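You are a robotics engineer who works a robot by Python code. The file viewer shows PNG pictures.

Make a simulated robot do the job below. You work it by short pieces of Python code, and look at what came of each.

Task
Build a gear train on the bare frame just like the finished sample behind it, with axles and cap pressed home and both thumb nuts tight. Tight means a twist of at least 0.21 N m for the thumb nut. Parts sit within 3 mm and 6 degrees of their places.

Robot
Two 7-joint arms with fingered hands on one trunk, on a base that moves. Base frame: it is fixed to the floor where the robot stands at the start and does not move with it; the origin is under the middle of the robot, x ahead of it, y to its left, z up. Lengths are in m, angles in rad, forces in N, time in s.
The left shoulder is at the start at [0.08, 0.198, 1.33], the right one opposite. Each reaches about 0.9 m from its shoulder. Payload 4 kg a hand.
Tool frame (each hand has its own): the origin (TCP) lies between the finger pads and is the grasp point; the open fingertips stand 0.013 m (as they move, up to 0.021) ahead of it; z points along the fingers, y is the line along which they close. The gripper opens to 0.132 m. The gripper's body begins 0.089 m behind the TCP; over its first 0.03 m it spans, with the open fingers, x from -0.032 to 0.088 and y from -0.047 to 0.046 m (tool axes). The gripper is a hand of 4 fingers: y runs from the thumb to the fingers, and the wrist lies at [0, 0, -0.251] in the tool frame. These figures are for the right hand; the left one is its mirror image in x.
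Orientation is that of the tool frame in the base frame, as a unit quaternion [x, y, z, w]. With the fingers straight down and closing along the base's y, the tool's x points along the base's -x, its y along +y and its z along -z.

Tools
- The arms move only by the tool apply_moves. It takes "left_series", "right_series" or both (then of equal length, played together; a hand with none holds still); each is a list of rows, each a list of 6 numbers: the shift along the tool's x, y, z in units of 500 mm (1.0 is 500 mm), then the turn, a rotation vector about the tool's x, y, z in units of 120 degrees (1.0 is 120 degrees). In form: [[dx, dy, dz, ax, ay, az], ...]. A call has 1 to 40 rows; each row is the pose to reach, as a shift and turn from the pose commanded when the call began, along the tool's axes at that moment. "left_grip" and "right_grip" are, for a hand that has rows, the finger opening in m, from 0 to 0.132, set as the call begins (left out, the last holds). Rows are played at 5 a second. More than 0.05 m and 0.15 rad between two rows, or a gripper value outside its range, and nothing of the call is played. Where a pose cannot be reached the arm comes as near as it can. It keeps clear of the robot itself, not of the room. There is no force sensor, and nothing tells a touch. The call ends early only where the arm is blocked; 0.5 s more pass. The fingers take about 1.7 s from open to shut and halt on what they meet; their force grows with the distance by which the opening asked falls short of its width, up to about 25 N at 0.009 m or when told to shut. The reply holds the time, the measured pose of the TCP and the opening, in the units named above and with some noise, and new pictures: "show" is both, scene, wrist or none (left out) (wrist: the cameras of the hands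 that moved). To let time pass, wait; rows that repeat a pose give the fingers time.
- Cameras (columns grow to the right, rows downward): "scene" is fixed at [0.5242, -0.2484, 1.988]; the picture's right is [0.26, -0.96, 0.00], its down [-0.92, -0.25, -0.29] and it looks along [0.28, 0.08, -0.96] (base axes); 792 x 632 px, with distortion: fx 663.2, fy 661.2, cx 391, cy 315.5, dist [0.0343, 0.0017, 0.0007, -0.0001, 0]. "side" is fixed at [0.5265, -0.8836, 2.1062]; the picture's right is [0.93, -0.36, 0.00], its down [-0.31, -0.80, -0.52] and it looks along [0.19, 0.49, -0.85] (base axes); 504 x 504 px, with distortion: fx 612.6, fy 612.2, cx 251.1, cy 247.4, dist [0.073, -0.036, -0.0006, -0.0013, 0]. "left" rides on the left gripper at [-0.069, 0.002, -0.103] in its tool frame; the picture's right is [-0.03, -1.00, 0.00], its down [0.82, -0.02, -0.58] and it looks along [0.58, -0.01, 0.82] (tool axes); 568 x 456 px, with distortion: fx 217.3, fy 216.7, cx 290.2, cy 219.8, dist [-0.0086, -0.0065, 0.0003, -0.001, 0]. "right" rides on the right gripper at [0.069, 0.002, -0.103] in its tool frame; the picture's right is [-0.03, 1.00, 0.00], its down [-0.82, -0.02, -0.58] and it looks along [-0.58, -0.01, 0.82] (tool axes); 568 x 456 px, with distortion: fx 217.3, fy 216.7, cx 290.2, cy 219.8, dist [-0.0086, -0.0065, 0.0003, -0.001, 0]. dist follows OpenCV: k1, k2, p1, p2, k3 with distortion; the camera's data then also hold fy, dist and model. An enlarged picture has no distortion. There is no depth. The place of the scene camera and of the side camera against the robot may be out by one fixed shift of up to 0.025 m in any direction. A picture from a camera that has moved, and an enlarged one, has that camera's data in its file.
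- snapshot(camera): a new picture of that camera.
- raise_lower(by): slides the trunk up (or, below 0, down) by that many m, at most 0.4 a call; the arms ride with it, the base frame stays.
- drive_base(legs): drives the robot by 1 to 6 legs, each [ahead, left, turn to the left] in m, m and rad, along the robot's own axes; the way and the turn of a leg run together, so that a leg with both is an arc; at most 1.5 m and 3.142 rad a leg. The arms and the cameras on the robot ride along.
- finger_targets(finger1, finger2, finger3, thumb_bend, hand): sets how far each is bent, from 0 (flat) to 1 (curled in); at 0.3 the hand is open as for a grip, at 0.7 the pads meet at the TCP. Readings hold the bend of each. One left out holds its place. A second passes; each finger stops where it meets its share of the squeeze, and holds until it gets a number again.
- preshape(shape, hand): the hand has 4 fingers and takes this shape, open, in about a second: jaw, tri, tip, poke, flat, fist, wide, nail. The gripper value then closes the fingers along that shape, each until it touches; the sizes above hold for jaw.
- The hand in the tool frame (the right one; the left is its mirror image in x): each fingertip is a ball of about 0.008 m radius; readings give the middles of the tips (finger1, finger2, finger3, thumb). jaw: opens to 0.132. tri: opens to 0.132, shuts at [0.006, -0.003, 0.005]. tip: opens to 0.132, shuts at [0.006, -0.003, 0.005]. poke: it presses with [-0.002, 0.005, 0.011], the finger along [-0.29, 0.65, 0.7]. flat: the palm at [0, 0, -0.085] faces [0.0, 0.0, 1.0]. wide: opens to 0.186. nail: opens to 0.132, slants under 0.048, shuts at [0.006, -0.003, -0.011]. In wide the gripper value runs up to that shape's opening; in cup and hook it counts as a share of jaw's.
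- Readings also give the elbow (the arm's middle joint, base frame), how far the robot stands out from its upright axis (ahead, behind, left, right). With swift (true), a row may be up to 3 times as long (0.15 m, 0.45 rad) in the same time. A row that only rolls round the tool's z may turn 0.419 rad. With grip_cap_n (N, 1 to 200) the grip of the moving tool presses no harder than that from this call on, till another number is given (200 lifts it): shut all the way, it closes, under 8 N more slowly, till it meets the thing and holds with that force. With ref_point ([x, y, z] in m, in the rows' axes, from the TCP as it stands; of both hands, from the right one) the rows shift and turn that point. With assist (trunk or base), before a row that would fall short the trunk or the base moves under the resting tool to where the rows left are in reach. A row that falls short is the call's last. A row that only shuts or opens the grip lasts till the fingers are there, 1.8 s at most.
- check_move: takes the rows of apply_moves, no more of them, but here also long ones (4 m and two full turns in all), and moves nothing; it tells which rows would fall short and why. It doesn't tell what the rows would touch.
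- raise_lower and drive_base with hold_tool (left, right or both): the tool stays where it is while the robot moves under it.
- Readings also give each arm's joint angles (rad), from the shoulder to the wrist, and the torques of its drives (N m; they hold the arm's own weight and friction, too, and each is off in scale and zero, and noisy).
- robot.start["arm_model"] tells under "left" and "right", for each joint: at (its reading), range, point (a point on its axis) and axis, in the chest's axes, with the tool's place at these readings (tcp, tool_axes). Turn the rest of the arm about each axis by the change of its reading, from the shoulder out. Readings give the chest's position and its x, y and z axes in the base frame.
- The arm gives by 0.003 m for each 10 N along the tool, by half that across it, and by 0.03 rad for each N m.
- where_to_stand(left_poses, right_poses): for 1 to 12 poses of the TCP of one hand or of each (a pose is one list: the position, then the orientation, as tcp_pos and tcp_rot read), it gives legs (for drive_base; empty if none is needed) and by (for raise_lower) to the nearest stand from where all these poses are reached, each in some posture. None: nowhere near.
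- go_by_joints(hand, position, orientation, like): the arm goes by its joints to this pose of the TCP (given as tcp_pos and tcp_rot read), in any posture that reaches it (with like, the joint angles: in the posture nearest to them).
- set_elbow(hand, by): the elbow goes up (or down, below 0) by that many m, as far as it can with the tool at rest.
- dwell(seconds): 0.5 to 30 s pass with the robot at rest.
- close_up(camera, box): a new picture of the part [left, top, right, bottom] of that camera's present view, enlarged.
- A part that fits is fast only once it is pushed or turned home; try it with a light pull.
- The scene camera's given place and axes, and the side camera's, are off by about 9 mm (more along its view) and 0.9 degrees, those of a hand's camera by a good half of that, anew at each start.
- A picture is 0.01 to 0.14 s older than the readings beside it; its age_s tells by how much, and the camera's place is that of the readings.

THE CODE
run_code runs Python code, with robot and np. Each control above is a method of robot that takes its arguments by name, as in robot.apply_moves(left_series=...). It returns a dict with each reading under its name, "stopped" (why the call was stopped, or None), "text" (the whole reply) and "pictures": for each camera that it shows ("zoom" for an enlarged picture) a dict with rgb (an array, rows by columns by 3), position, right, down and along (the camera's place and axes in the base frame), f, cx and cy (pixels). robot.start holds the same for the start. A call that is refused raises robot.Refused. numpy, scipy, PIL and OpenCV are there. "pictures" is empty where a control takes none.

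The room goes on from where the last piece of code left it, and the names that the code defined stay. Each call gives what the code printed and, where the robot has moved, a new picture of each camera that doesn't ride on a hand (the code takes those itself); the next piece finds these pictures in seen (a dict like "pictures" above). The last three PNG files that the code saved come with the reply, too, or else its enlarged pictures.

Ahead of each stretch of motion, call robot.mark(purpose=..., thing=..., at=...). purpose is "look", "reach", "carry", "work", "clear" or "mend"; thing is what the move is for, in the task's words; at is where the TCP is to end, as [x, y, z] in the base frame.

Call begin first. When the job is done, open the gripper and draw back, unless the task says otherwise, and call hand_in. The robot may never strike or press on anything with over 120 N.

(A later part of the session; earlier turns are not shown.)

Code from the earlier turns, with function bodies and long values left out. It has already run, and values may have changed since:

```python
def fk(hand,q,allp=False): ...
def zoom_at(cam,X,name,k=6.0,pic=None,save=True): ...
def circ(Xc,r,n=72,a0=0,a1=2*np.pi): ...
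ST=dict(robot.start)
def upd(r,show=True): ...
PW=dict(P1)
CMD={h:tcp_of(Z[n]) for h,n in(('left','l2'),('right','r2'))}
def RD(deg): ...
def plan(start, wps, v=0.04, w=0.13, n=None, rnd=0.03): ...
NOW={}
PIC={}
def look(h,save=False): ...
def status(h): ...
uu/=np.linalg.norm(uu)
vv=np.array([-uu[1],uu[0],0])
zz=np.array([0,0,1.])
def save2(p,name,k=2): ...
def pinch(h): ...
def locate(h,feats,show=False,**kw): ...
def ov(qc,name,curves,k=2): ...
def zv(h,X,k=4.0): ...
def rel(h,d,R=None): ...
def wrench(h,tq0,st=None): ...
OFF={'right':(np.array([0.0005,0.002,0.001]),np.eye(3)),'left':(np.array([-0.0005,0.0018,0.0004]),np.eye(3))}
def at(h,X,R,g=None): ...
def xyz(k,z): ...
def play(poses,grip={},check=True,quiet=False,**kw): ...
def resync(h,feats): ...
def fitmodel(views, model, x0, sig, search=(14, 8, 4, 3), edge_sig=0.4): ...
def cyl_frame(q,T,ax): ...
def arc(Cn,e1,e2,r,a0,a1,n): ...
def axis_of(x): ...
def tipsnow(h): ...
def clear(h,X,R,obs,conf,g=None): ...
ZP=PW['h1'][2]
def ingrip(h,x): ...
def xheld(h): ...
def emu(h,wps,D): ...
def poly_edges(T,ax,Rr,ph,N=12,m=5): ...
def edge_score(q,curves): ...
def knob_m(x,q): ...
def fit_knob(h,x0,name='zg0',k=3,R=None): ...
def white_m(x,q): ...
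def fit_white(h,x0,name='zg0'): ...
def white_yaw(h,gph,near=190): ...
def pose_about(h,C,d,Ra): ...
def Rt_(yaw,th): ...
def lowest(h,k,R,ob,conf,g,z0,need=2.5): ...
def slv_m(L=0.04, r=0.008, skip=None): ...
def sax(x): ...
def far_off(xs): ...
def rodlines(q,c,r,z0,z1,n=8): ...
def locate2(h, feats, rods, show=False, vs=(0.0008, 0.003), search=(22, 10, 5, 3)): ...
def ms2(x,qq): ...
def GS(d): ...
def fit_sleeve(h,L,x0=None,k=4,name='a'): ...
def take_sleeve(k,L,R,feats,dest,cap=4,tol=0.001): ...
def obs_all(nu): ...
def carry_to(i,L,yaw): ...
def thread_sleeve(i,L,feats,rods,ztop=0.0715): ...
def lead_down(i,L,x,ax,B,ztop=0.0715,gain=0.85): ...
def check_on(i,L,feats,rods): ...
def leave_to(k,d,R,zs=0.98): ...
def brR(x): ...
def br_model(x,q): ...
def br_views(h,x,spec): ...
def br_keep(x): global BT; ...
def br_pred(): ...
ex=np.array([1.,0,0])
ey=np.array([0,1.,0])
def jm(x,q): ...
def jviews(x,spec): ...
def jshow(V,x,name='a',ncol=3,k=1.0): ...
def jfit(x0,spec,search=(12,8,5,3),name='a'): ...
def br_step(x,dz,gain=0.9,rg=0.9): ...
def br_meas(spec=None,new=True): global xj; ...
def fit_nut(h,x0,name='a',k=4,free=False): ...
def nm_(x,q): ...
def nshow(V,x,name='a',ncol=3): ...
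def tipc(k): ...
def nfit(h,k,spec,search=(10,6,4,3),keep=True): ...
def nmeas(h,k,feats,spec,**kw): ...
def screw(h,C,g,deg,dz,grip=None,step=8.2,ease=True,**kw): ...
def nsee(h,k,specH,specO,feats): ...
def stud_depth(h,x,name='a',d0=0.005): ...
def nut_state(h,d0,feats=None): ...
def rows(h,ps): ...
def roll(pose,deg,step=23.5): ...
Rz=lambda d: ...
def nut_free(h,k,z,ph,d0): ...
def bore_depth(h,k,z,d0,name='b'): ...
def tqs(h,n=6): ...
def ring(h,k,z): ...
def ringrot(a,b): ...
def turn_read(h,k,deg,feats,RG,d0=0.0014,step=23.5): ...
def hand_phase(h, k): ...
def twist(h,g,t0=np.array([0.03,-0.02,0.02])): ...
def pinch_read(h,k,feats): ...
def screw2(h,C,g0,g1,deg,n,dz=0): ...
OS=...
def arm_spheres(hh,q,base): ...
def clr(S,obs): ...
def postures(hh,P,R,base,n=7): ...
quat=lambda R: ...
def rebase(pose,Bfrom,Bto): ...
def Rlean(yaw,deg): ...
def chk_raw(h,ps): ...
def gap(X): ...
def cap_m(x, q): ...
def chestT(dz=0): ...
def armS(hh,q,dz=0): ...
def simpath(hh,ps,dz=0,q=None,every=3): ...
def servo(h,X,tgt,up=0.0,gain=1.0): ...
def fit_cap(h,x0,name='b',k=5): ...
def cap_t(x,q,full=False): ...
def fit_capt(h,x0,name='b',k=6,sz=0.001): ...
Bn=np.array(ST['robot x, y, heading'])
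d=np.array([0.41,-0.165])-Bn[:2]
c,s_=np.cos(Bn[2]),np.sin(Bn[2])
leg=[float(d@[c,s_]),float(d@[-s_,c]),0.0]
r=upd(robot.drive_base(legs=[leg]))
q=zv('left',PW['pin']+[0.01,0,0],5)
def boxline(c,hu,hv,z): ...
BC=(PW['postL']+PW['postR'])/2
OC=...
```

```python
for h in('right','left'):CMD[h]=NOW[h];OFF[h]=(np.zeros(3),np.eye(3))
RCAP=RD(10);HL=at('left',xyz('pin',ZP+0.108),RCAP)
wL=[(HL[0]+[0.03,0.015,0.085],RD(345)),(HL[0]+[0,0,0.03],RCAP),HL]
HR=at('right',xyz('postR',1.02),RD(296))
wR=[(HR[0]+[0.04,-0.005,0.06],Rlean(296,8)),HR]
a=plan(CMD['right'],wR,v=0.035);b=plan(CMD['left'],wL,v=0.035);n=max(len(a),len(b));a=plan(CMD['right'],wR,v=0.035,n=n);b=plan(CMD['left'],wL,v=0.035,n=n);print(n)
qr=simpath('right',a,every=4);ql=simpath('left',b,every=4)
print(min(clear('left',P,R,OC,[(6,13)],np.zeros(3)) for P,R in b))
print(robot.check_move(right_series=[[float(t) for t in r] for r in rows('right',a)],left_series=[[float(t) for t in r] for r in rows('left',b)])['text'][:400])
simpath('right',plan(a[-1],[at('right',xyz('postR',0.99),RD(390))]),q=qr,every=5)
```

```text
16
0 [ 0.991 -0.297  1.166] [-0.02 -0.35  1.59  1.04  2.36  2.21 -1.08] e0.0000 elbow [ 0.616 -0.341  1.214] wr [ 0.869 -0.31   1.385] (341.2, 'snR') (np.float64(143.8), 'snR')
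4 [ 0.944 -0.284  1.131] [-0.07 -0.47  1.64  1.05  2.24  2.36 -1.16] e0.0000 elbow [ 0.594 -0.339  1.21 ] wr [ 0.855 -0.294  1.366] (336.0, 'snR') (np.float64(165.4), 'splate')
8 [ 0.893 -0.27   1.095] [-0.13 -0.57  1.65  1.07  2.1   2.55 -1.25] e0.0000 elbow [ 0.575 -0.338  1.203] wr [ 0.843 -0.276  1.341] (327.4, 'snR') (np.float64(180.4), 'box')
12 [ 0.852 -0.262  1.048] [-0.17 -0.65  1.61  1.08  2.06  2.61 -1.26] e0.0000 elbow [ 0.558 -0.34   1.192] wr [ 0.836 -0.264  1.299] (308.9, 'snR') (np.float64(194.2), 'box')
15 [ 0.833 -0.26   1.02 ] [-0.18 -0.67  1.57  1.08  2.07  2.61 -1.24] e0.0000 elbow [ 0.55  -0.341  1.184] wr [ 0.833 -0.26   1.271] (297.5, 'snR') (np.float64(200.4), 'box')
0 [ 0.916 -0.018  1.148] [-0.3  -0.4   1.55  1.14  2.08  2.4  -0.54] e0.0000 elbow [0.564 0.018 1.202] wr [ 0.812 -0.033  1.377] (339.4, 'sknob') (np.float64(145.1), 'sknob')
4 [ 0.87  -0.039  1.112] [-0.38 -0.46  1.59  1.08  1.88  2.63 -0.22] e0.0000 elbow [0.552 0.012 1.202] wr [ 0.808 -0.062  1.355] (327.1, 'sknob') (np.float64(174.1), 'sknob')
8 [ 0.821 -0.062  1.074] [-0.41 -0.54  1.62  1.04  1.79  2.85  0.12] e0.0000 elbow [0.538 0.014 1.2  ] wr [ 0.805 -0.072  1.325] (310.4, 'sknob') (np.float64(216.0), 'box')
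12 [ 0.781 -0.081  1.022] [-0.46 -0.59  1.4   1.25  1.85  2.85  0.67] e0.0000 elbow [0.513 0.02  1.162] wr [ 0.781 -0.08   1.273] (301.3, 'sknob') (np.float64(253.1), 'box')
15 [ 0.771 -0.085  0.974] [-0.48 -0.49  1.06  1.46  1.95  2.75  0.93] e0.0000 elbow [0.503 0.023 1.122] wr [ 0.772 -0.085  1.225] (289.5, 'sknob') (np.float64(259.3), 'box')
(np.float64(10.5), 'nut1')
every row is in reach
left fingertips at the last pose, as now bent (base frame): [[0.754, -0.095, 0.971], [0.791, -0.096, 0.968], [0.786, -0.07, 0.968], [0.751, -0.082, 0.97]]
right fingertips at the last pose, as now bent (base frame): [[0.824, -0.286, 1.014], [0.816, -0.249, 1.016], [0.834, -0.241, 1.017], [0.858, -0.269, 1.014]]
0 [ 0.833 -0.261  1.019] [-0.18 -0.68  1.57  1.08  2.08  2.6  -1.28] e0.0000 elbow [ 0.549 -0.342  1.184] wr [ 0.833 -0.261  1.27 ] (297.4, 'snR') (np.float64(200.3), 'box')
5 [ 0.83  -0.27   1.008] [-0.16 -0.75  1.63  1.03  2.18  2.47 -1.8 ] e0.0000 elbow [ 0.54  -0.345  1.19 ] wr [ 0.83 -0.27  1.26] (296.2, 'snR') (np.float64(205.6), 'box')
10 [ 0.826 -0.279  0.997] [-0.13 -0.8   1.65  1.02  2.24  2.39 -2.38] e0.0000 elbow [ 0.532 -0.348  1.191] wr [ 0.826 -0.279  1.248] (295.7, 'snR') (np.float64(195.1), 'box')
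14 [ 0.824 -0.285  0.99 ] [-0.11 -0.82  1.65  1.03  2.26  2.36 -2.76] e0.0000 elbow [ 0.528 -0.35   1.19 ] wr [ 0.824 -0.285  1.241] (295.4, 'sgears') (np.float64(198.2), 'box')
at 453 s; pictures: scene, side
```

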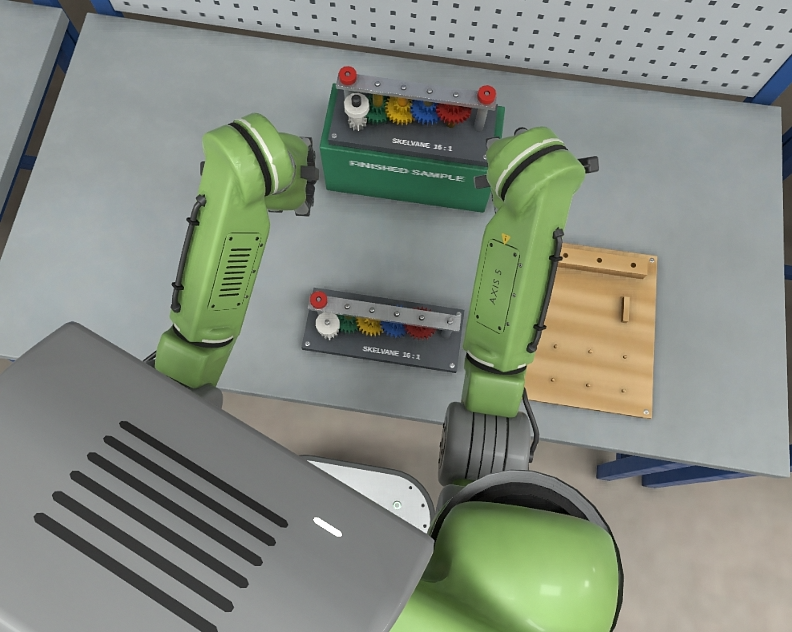

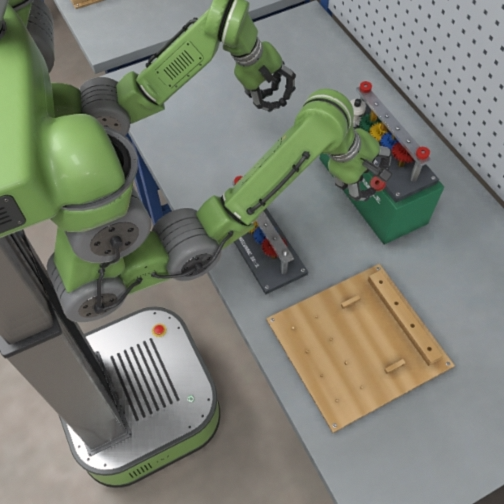

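```python
robot.mark(purpose='carry',thing='cap and second thumb nut',at=[float(t) for t in HL[0]])
r=upd(robot.raise_lower(by=0.038,hold_tool='both'));print([l for l in r['text'].split('\n') if not l.startswith(('left_','right_'))])
resync('left',['f_sBL','f_sFL','S_sFL']);resync('right',['f_sBR','f_sFR','b_sBL','b_sFL','S_sFR'])
wL=[(HL[0]+[0.035,0.02,0.07],Rlean(335,6)),(HL[0]+[0,0,0.025],RCAP),HL]
a=plan(CMD['right'],wR,v=0.035);b=plan(CMD['left'],wL,v=0.035);n=max(len(a),len(b));a=plan(CMD['right'],wR,v=0.035,n=n);b=plan(CMD['left'],wL,v=0.035,n=n);print(n)
ql=simpath('left',b,every=4);print(min(clear('left',P,R,OC,[(6,13)],np.zeros(3)) for P,R in b))
r=play({'right':a,'left':b});print(ST['chest position'],ST['right_elbow'],ST['left_elbow'])
save2(PIC['right'],'a');save2(PIC['left'],'b')
```

```text
['time: 455.4', 'right hand out of reach, approached as far as the arm can: row 1', 'trunk travel left (down, up): [-0.816, 0.024]', 'robot x, y, heading: [0.4051, -0.1663, 0.101]', 'stands out: [0.614, 0.275, 0.285, 0.285]', 'chest position: [0.4063, -0.1669, 1.4053]', 'chest axes: [[0.9951, 0.099, -0.0019], [-0.099, 0.9951, 0.0002], [0.0019, 0.0, 1.0]]']
{'f_sBL': (-2.0, -0.5), 'f_sFL': (-2.0, -0.6), 'S_sFL': (-2.1, -0.4)}
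pnp l305 3 [ 0.81 -0.34  0.15 -0.22  2.52  1.61] res 0.5
true [ 0.9212 -0.0163  1.1505] yaw 281.25 tilt [426.   49.7]
{'f_sBR': (-1.0, -2.3), 'f_sFR': (-1.1, -2.3), 'b_sBL': (-1.2, -2.1), 'S_sFR': (-1.2, -2.5)}
pnp r306 4 [-0.65  1.68  0.57  0.61 -3.14 -1.46] res 0.6
true [ 0.9962 -0.2983  1.168 ] yaw 291.70 tilt [500.1  55.3]
16
0 [ 0.916 -0.018  1.146] [-0.3  -0.43  1.54  1.14  2.14  2.33 -0.48] e0.0000 elbow [0.558 0.019 1.21 ] wr [ 0.813 -0.032  1.375] (337.8, 'sknob') (np.float64(144.2), 'sknob')
4 [ 0.864 -0.041  1.097] [-0.38 -0.56  1.57  1.14  2.05  2.45 -0.06] e0.0000 elbow [0.533 0.018 1.204] wr [ 0.798 -0.059  1.339] (324.6, 'sknob') (np.float64(177.6), 'sknob')
8 [ 0.809 -0.065  1.046] [-0.42 -0.65  1.49  1.22  2.06  2.56  0.39] e0.0000 elbow [0.509 0.023 1.186] wr [ 0.781 -0.069  1.296] (312.2, 'sknob') (np.float64(218.9), 'box')
12 [ 0.78 -0.08  1.01] [-0.47 -0.61  1.32  1.3   2.02  2.64  0.86] e0.0000 elbow [0.503 0.023 1.164] wr [ 0.774 -0.082  1.262] (302.2, 'sknob') (np.float64(252.9), 'box')
15 [ 0.771 -0.085  0.974] [-0.48 -0.56  1.16  1.36  2.11  2.56  1.1 ] e0.0000 elbow [0.497 0.025 1.144] wr [ 0.772 -0.085  1.225] (289.4, 'sknob') (np.float64(259.3), 'box')
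(np.float64(10.5), 'nut1')
right r307 tcp [ 0.8323 -0.2615  1.0188] yaw 296.04 err mm [-0.8 -1.6 -1.1] mrad [-1.1  2.8  0.7] grip 0.0203 q [-0.178, -0.675, 1.546, 1.117, 2.046, 2.637, -1.272] tq [-0.12, 6.29, 11.9, 6.22, -0.08, -0.01, -0.07]
left l308 tcp [ 0.7689 -0.0859  0.9746] yaw 10.04 err mm [-2.6 -0.5  0.7] mrad [-4.8 -1.   0.7] grip 0.0106 q [-0.485, -0.621, 1.264, 1.318, 2.115, 2.557, 1.103] tq [-1.11, 4.25, 10.5, 5.32, 0.15, -0.06, 0.01]
[0.4058, -0.1656, 1.3938] [0.5477, -0.3421, 1.1802] [0.4955, 0.0258, 1.1428]
at 459 s; pictures: scene, side, a.png, b.png
```

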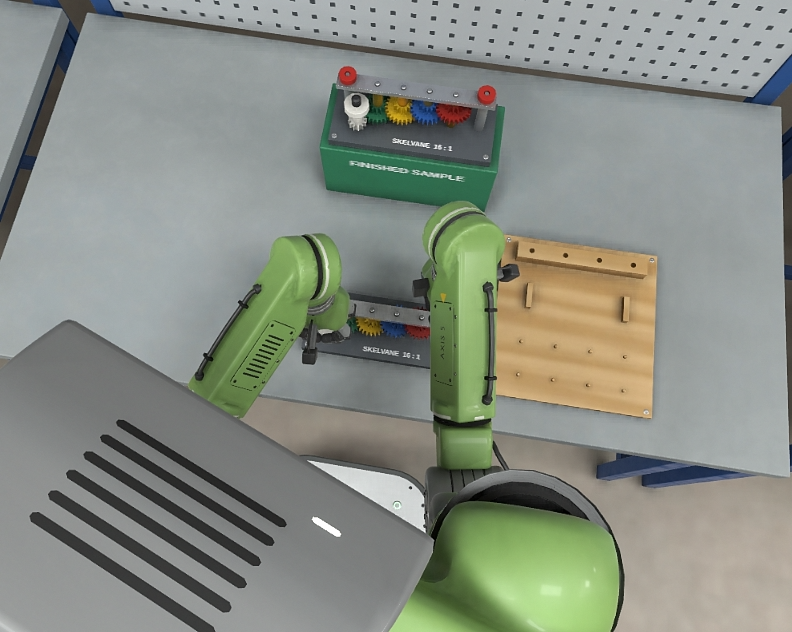

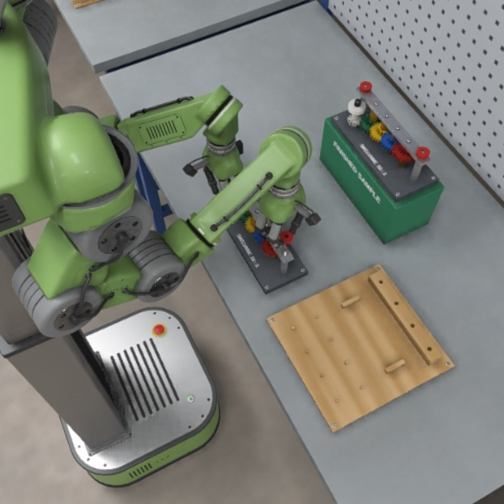

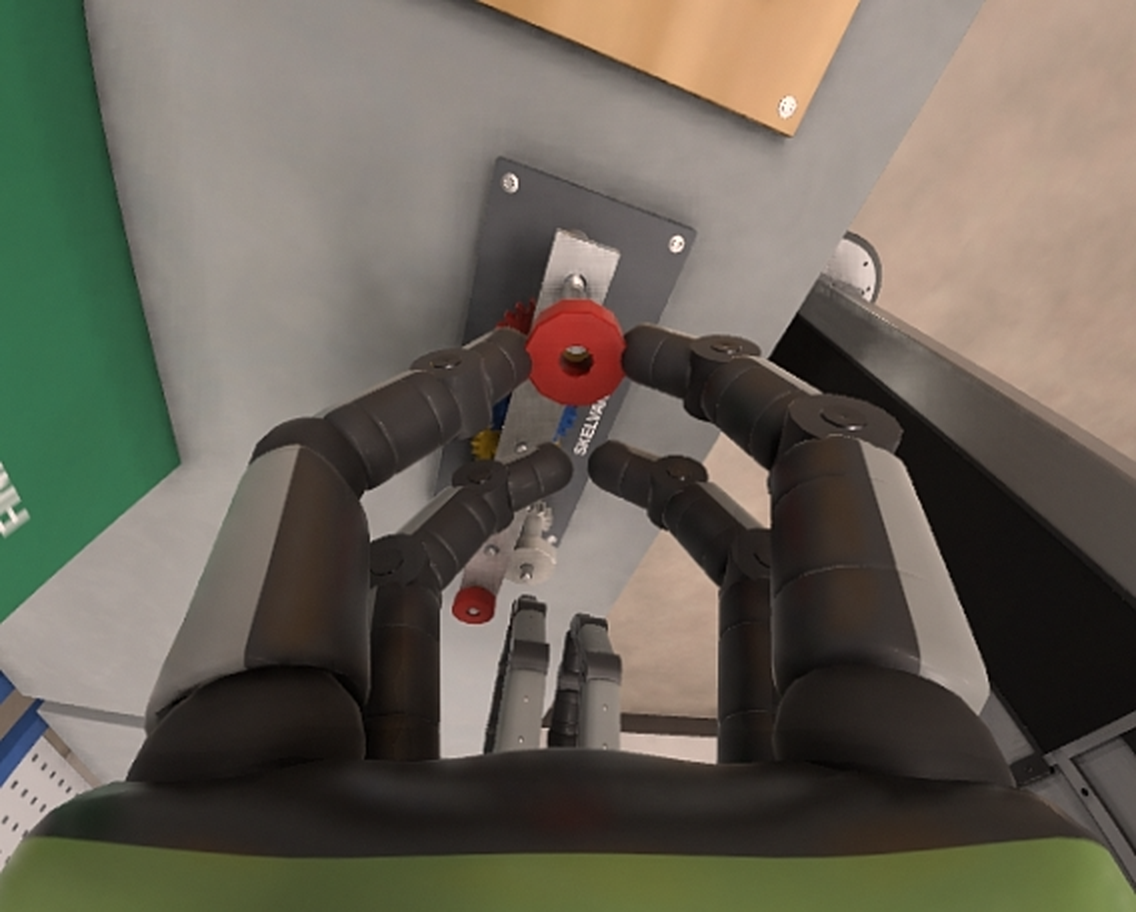

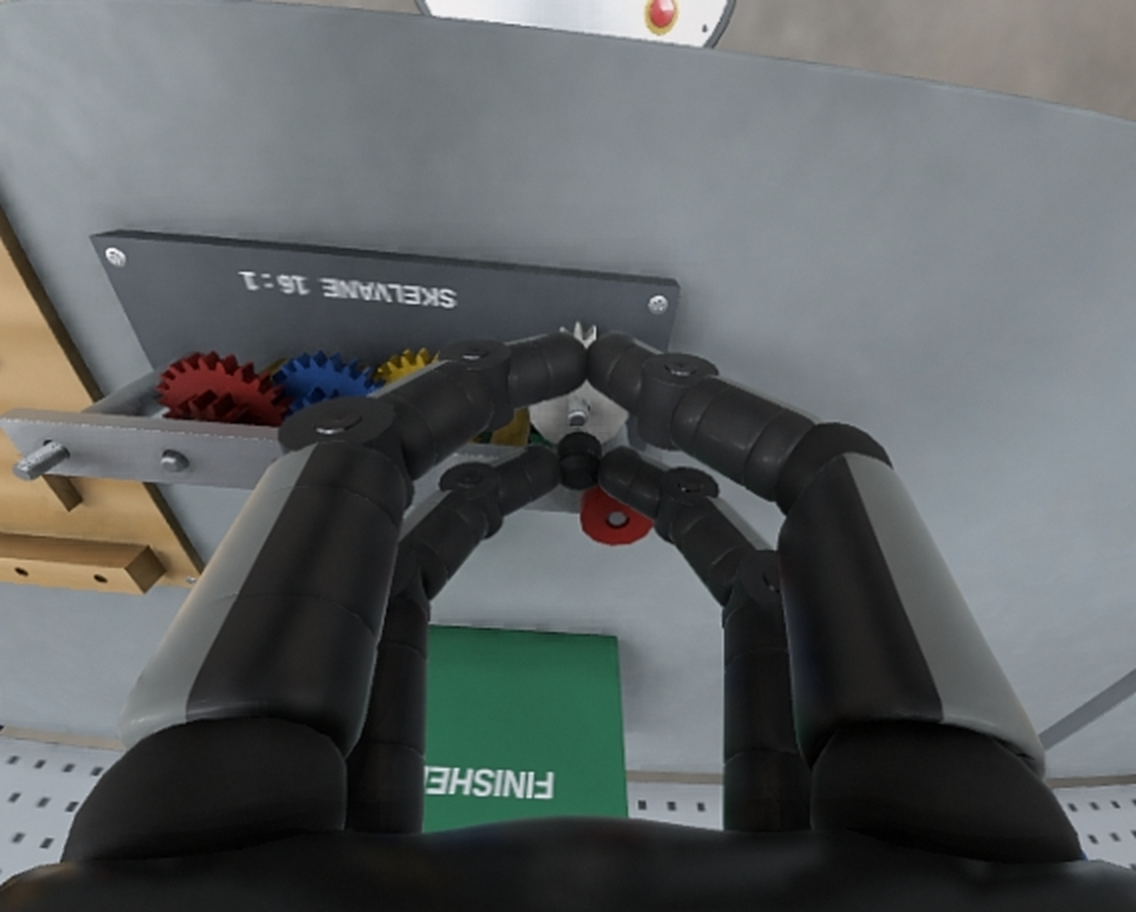

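```python
locate('left',['f_sFL','f_sFR']);locate('right',['f_sBR','f_sFR','b_sFL'])
def pin_m(x,q):
    T=x[:3];e1,e2,dist=cyl_frame(q,T,zz);al=np.arccos(0.004/dist)
    return [arc(T-0.0012*zz,e1,e2,0.004,al,2*np.pi-al,30)]+[T+0.004*(np.cos(al)*e1+sg*np.sin(al)*e2)-np.outer(np.linspace(0.002,0.008,8),zz) for sg in(1,-1)]+[arc(T-0.009*zz,e1,e2,0.004,-1.2,1.2,20)]
xc=fit_capt('left',xheld('left'),name='b',k=6)
q=zv('left',PW['pin']+0.008*zz,6)
ov(q,'a',cap_t(xc,q)+pin_m(PW['pin'],q)+[circ(xyz('pin',ZP+0.062),0.02,60)],k=2)
q2=zv('right',PW['pin']+0.012*zz,6);ov(q2,'c',[np.vstack(cap_t(xc,q2)),np.vstack(pin_m(PW['pin'],q2)),circ(xyz('pin',ZP+0.062),0.02,60)],k=2)
```

```text
{'f_sFL': (-0.5, -1.0), 'f_sFR': (-0.2, -2.8)}
pnp l308 2 [ 0.23  0.    1.26 -1.22  3.13  1.5 ] res 0.1
true [ 0.7696 -0.0851  0.9737] yaw 10.07 tilt [ 1.6 -1.2]
{'f_sBR': (-0.1, -0.7), 'f_sFR': (0.4, -0.7), 'b_sFL': (0.3, -0.2)}
pnp r307 3 [-0.32  0.94 -0.84 -0.72  0.62 -0.31] res 0.9
true [ 0.8324 -0.2611  1.02  ] yaw 296.07 tilt [-3.4 -0.6]
cap [ 0.7878 -0.0824  0.9757] tilt [-0.6  0.3] 0.25 tool [18.41  0.46 -1.99]
at 459 s; pictures: b.png, a.png, c.png
```

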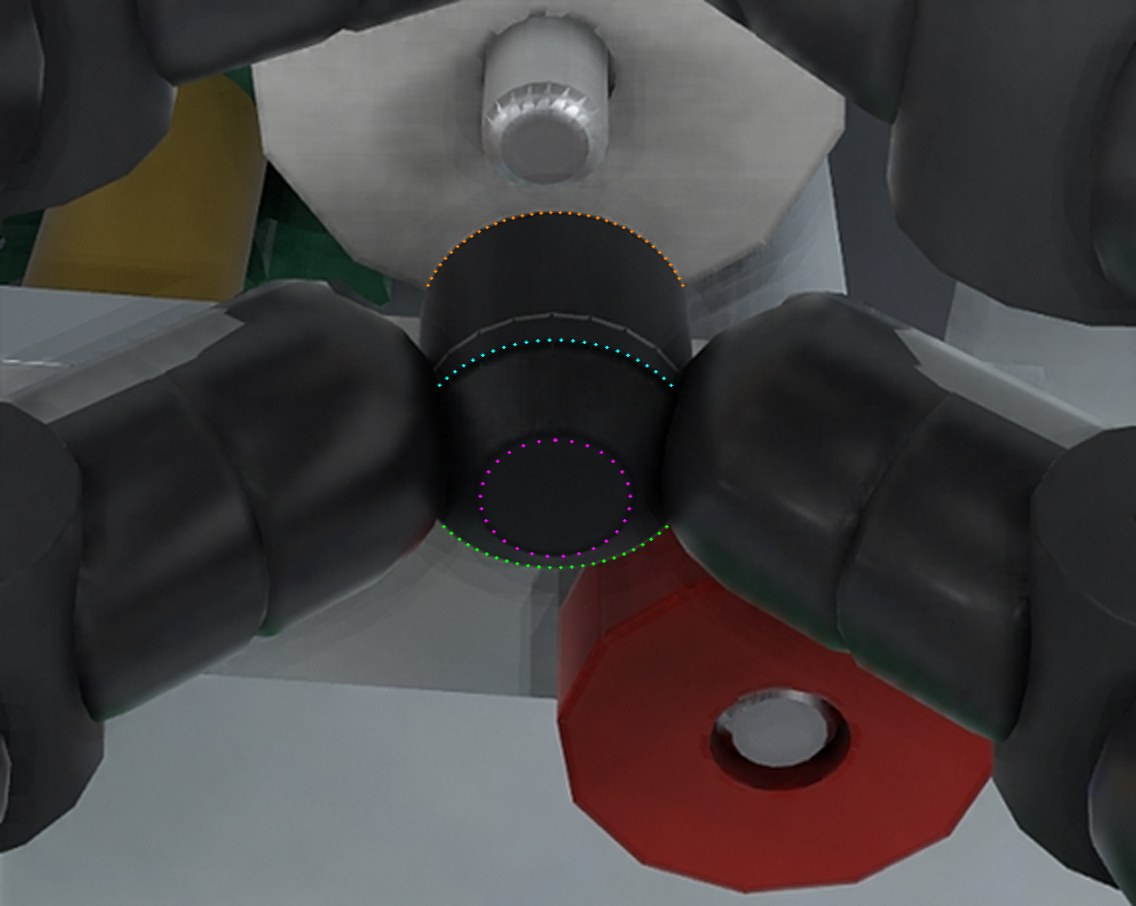

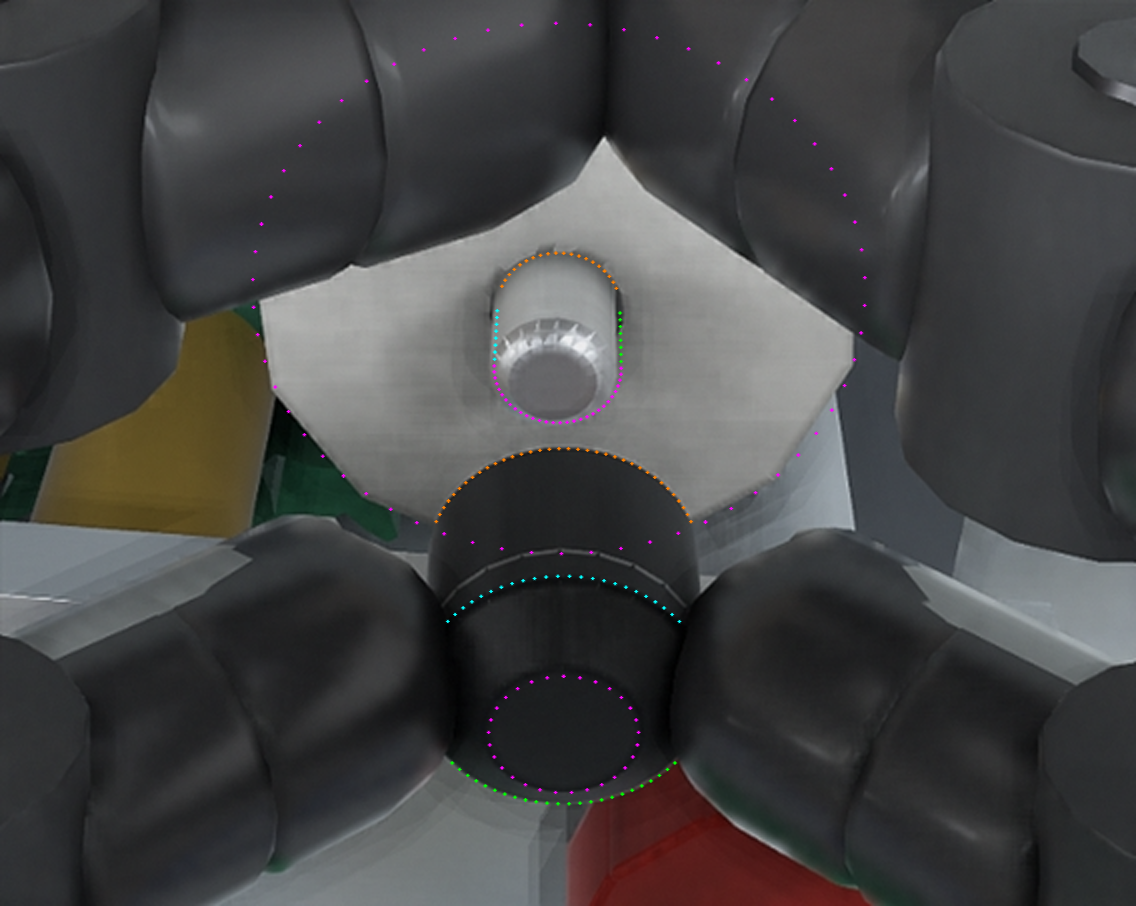

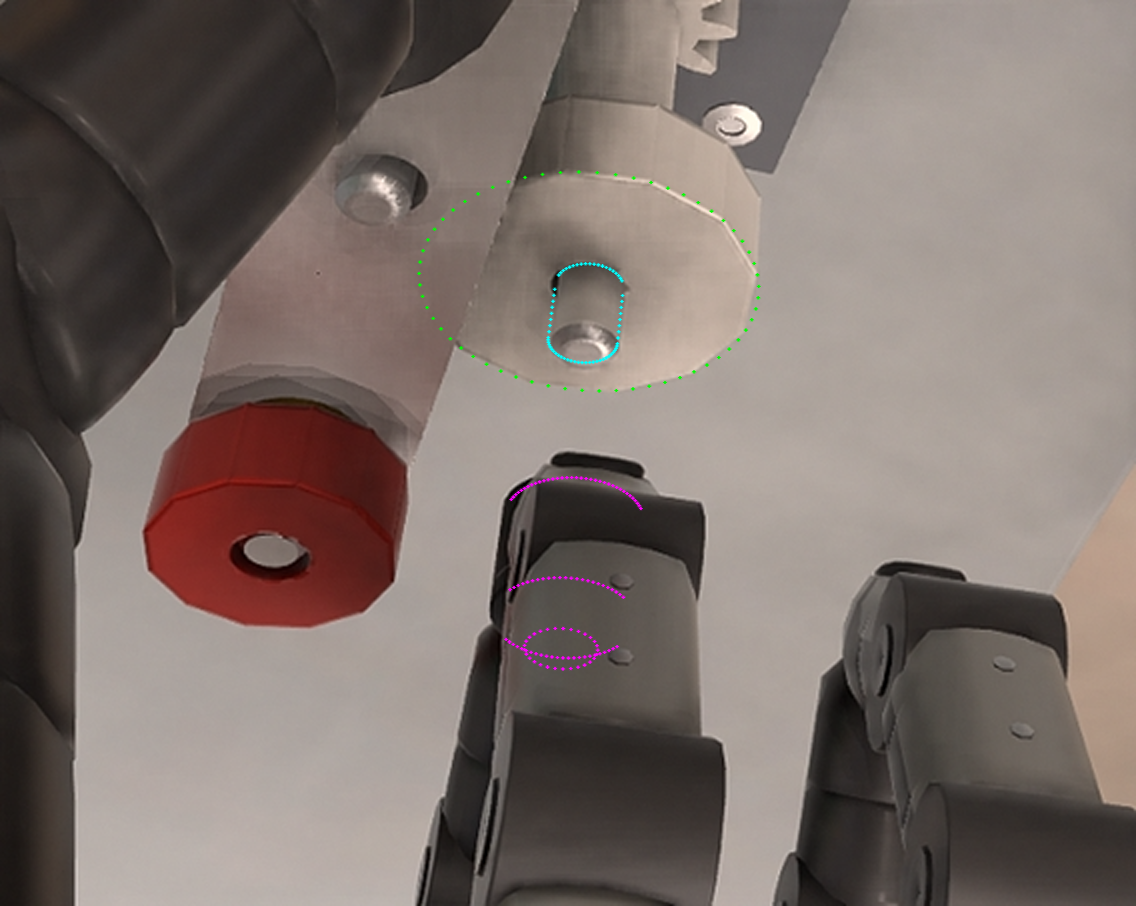

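```python
def fit_pin(h,name='a',sides_only=False):
    q=zv(h,PW['pin']+0.004*zz,6)
    def m(x,q):
        c=pin_m(np.r_[x,PW['pin'][2]],q)
        return [c[1][4:],c[2][4:],c[3]] if sides_only else c[:3]+[arc(np.r_[x,PW['pin'][2]],ex,ey,0.0028,0,2*np.pi,24)]
    x,e=fitmodel([q],m,PW['pin'][:2],np.array([0.001,0.001]),search=(5,3,2));ov(q,name,m(x,q));print('pin off',((x-PW['pin'][:2])*1000).round(2),round(e,2));return np.r_[x,PW['pin'][2]]
Pn=fit_pin('left');ingrip('left',np.r_[xc,0])
bot=xc[:3]-0.0151*axis_of(xc);d=Pn+[0,0,0.003]-bot;print((d*1000).round(2));d[:2]*=0.85
robot.mark(purpose='carry',thing='cap',at=[float(t) for t in CMD['left'][0]+d])
p1=(CMD['left'][0]+[d[0],d[1],d[2]*0.45],CMD['left'][1]);p2=(CMD['left'][0]+[d[0],d[1],d[2]*0.85],CMD['left'][1]);p3=rel('left',d)
r=play({'left':[p1,p2,p3]})
locate('left',['f_sFL','f_sFR']);xc=fit_capt('left',xheld('left'),name='b',k=6);Pn2=fit_pin('left',sides_only=True)
bot=xc[:3]-0.0151*axis_of(xc);print('bottom - pin',((bot-Pn)*1000).round(2),((bot-Pn2)*1000).round(2))
```

```text
pin off [ 0.3  -0.22] 0.2
in tool [18.41  0.46 -1.99] axis [-0.48 -0.32] dph -10.1
[  1.81  -0.47 -18.29]
left l309 tcp [ 0.7713 -0.0851  0.9547] yaw 9.87 err mm [-1.7  0.7 -0.9] mrad [-4.3 -1.3 -2.3] grip 0.0106 q [-0.483, -0.588, 1.176, 1.34, 2.166, 2.492, 1.15] tq [-0.29, 4.72, 10.12, 4.87, 0.13, -0.05, 0.09]
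{'f_sFL': (0.7, -0.6), 'f_sFR': (0.6, -1.3)}
pnp l309 2 [ 0.39 -0.38  0.04  0.92  1.8  -0.05] res 0.1
true [ 0.7708 -0.0846  0.9544] yaw 9.93 tilt [ 0.1 -3.1]
cap [ 0.7891 -0.0818  0.9562] tilt [-0.4  0.5] 0.24 tool [18.54  0.46 -1.83]
pin off [-0.2   0.01] 0.48
bottom - pin [-0.57  0.99  1.84] [-0.07  0.76  1.84]
at 460 s; pictures: scene, side, b.png, a.png
```

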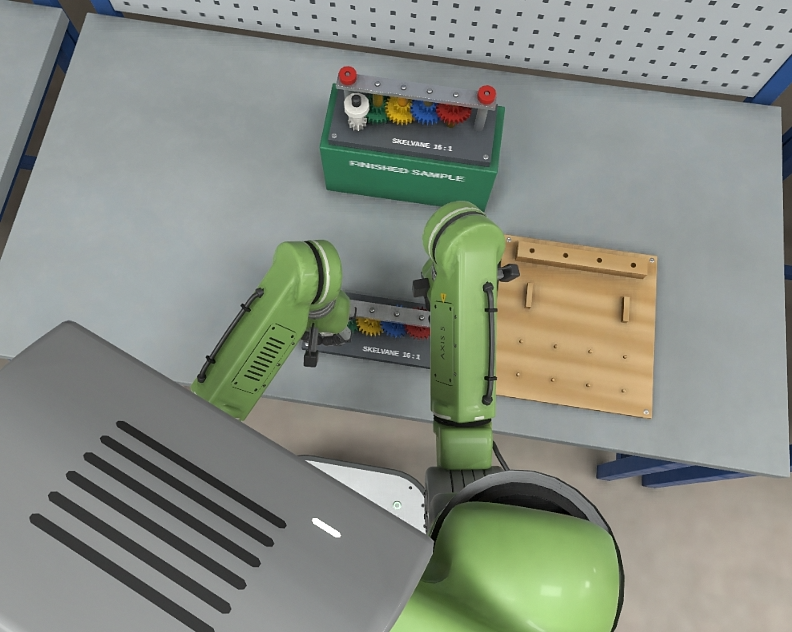

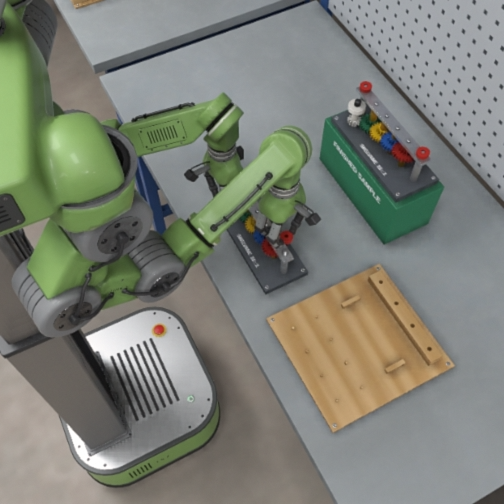

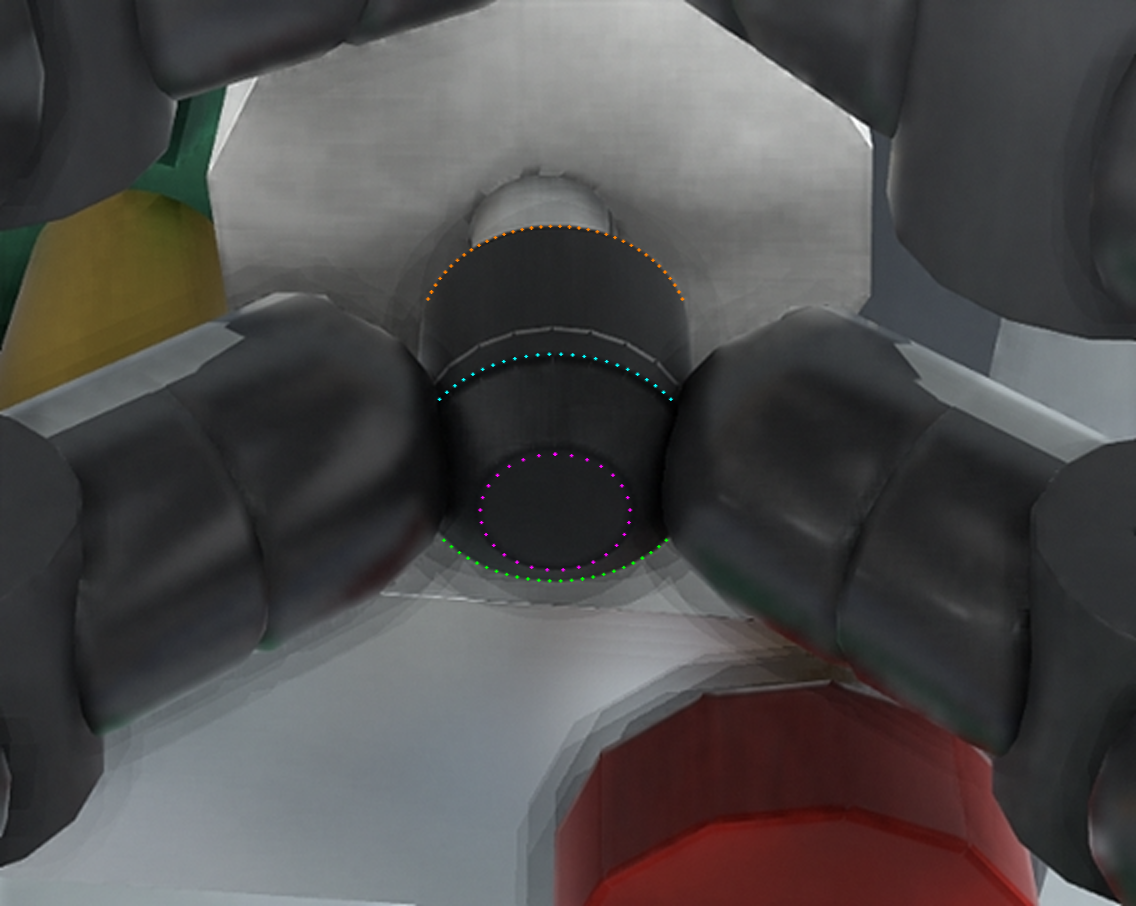

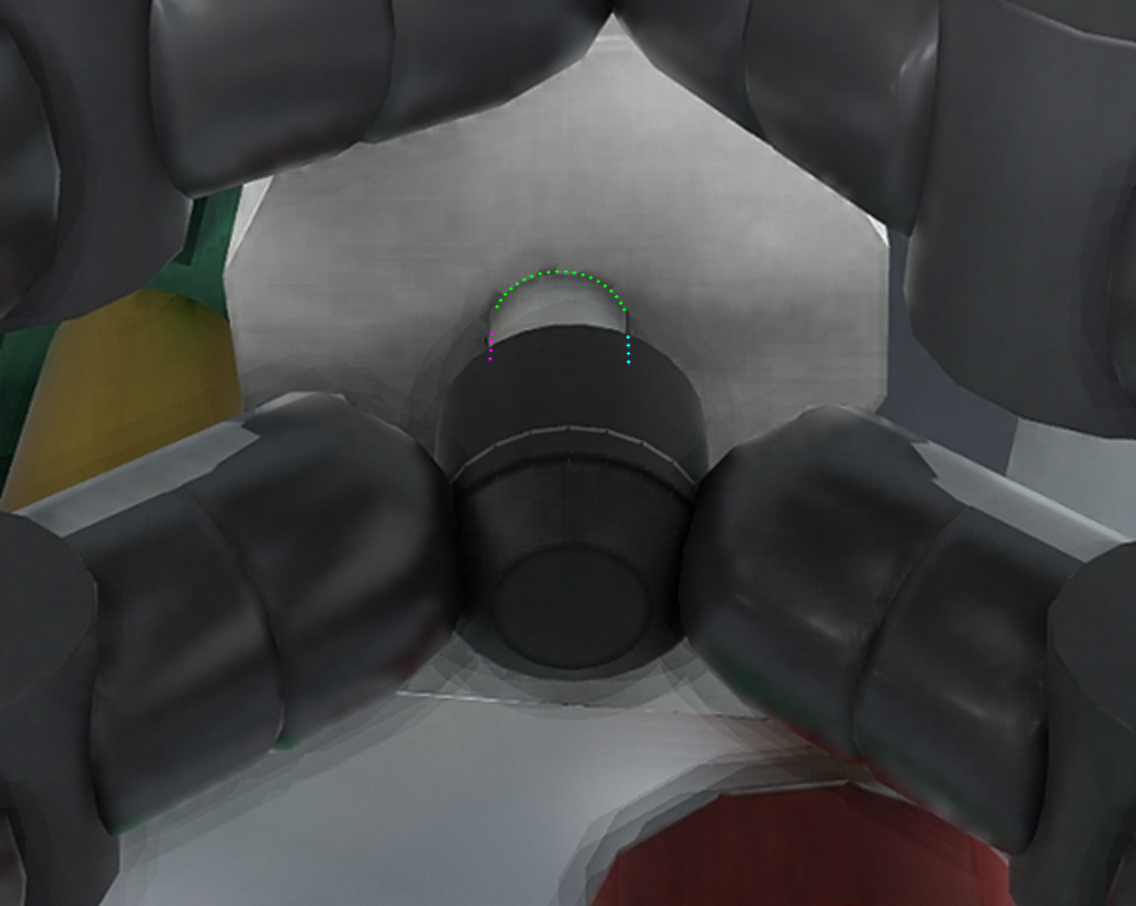

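```python
tq0=np.array(ST['left_joint torques'])
p1=rel('left',[0.0002,-0.0011,-0.0003]);p2=rel('left',[0.0002,-0.0011,-0.0028]);p3=rel('left',[0.0002,-0.0011,-0.0052])
robot.mark(purpose='carry',thing='cap',at=[float(t) for t in p3[0]])
r=play({'left':[p1,p2,p3]});print('force',wrench('left',tq0).round(1));tipsnow('left')
locate('left',['f_sFL','f_sFR']);xc=fit_capt('left',xheld('left'),name='b',k=6)
bot=xc[:3]-0.0151*axis_of(xc);print('bottom - pin',((bot-Pn2)*1000).round(2),'top over plate',(xc[2]-ZP)*1000)
```

```text
left l310 tcp [ 0.7707 -0.0865  0.9503] yaw 9.87 err mm [-2.5  0.4 -0.1] mrad [-2.3 -0.1 -2.2] grip 0.0106 q [-0.487, -0.576, 1.155, 1.34, 2.178, 2.477, 1.166] tq [-1.15, 4.84, 10.32, 5.25, 0.36, 0.01, 0.06]
force [-0.7 -1.7  0.5]
461.6 0.0106 [0.72, 0.67, 0.67, 0.68] [[-17.9, 5.6, 2.8], [17.8, 12.6, 5.1], [18.6, -12.9, 4.4], [-18.8, -7.1, 2.5]]
{'f_sFL': (-0.7, -0.1), 'f_sFR': (-1.2, -0.3)}
pnp l310 2 [-0.09  0.36  0.47 -1.33  1.12 -1.89] res 0.1
true [ 0.7713 -0.0863  0.9502] yaw 10.00 tilt [ 1.5 -2.2]
cap [ 0.7896 -0.0833  0.9522] tilt [ 2.4 -0.5] 0.24 tool [18.52  0.27 -2.01]
bottom - pin [-0.31 -0.51 -2.15] top over plate 83.95517772879269
at 462 s; pictures: scene, side, b.png
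```

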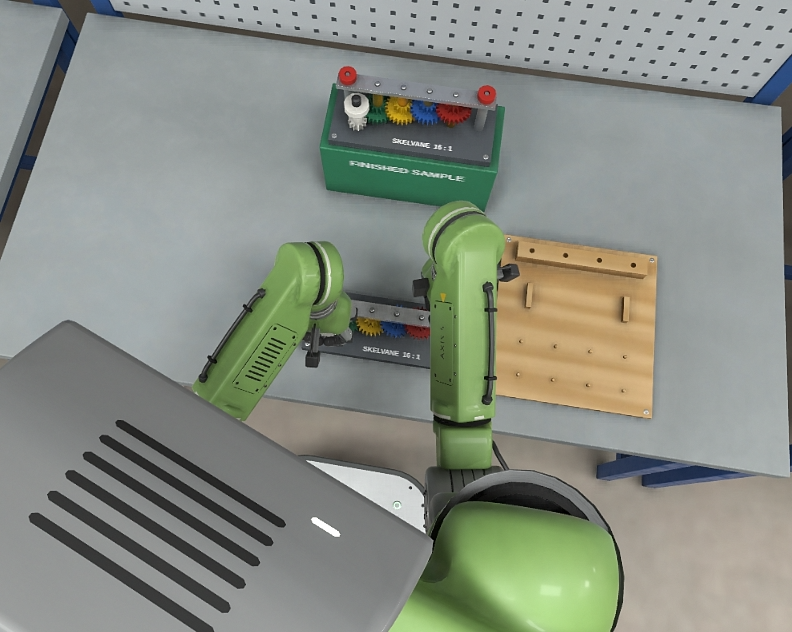

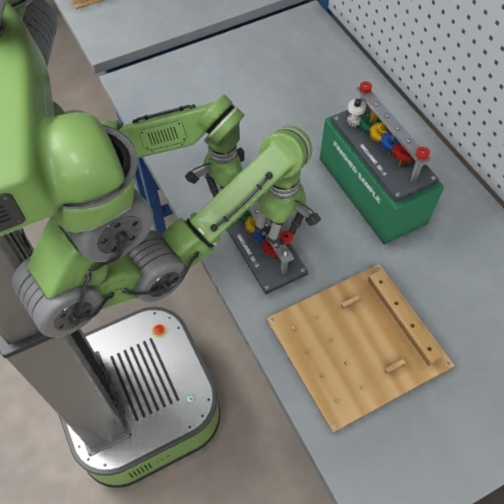

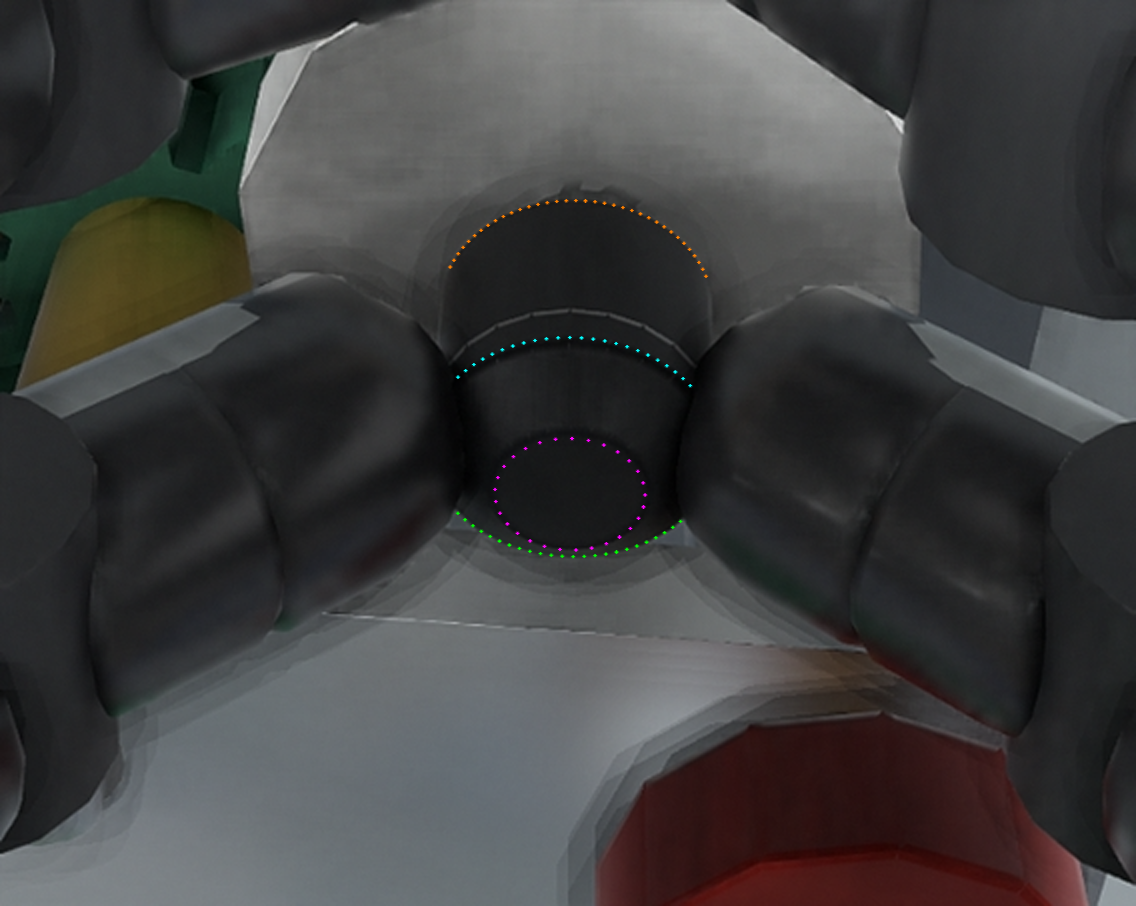

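```python
ingrip('left',np.r_[xc,0])
p1=rel('left',[-0.0006,0.0001,-0.001]);p2=rel('left',[-0.0006,0.0001,-0.003]);p3=rel('left',[-0.0006,0.0001,-0.005])
robot.mark(purpose='work',thing='cap',at=[float(t) for t in p3[0]])
r=play({'left':[p1,p2,p3]},{'left':0.0},grip_cap_n=12);print('force',wrench('left',tq0).round(1));tipsnow('left')
def capread():
    locate('left',['f_sFL','f_sFR']);xc=fit_capt('left',xheld('left'),name='b',k=6)
    bot=xc[:3]-0.0151*axis_of(xc);print('bottom - pin',((bot-Pn2)*1000).round(2),'top over plate %.2f'%((xc[2]-ZP)*1000),'CMD z',CMD['left'][0][2].round(4));return xc
xc=capread()
```

```text
in tool [18.52  0.27 -2.01] axis [2.33 1.06] dph -10.0
left l311 tcp [ 0.7711 -0.0877  0.9445] yaw 10.00 err mm [-1.5 -0.9 -0.9] mrad [-2.8 -0.2  0.1] grip 0.0101 q [-0.49, -0.567, 1.133, 1.346, 2.19, 2.457, 1.185] tq [-1.74, 4.99, 9.85, 4.97, 0.78, 0.12, 0.02]
force [ 0.2 -4.2 -1.9]
462.7 0.0101 [0.72, 0.69, 0.67, 0.68] [[-17.6, 5.5, 1.8], [18.0, 10.2, 4.1], [18.6, -12.9, 4.4], [-19.3, -7.0, 1.2]]
{'f_sFL': (-0.2, -1.0), 'f_sFR': (-0.3, -0.6)}
pnp l311 2 [ 0.61  0.34 -0.25 -0.61  1.11  0.06] res 0.1
true [ 0.7712 -0.0869  0.9449] yaw 10.04 tilt [ 0.6 -1.8]
cap [ 0.7893 -0.0832  0.9471] tilt [0.5 0.3] 0.25 tool [18.46 -0.53 -2.2 ]
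bottom - pin [-0.17 -0.55 -7.25] top over plate 78.87 CMD z 0.9454
at 465 s; pictures: scene, side, b.png
```

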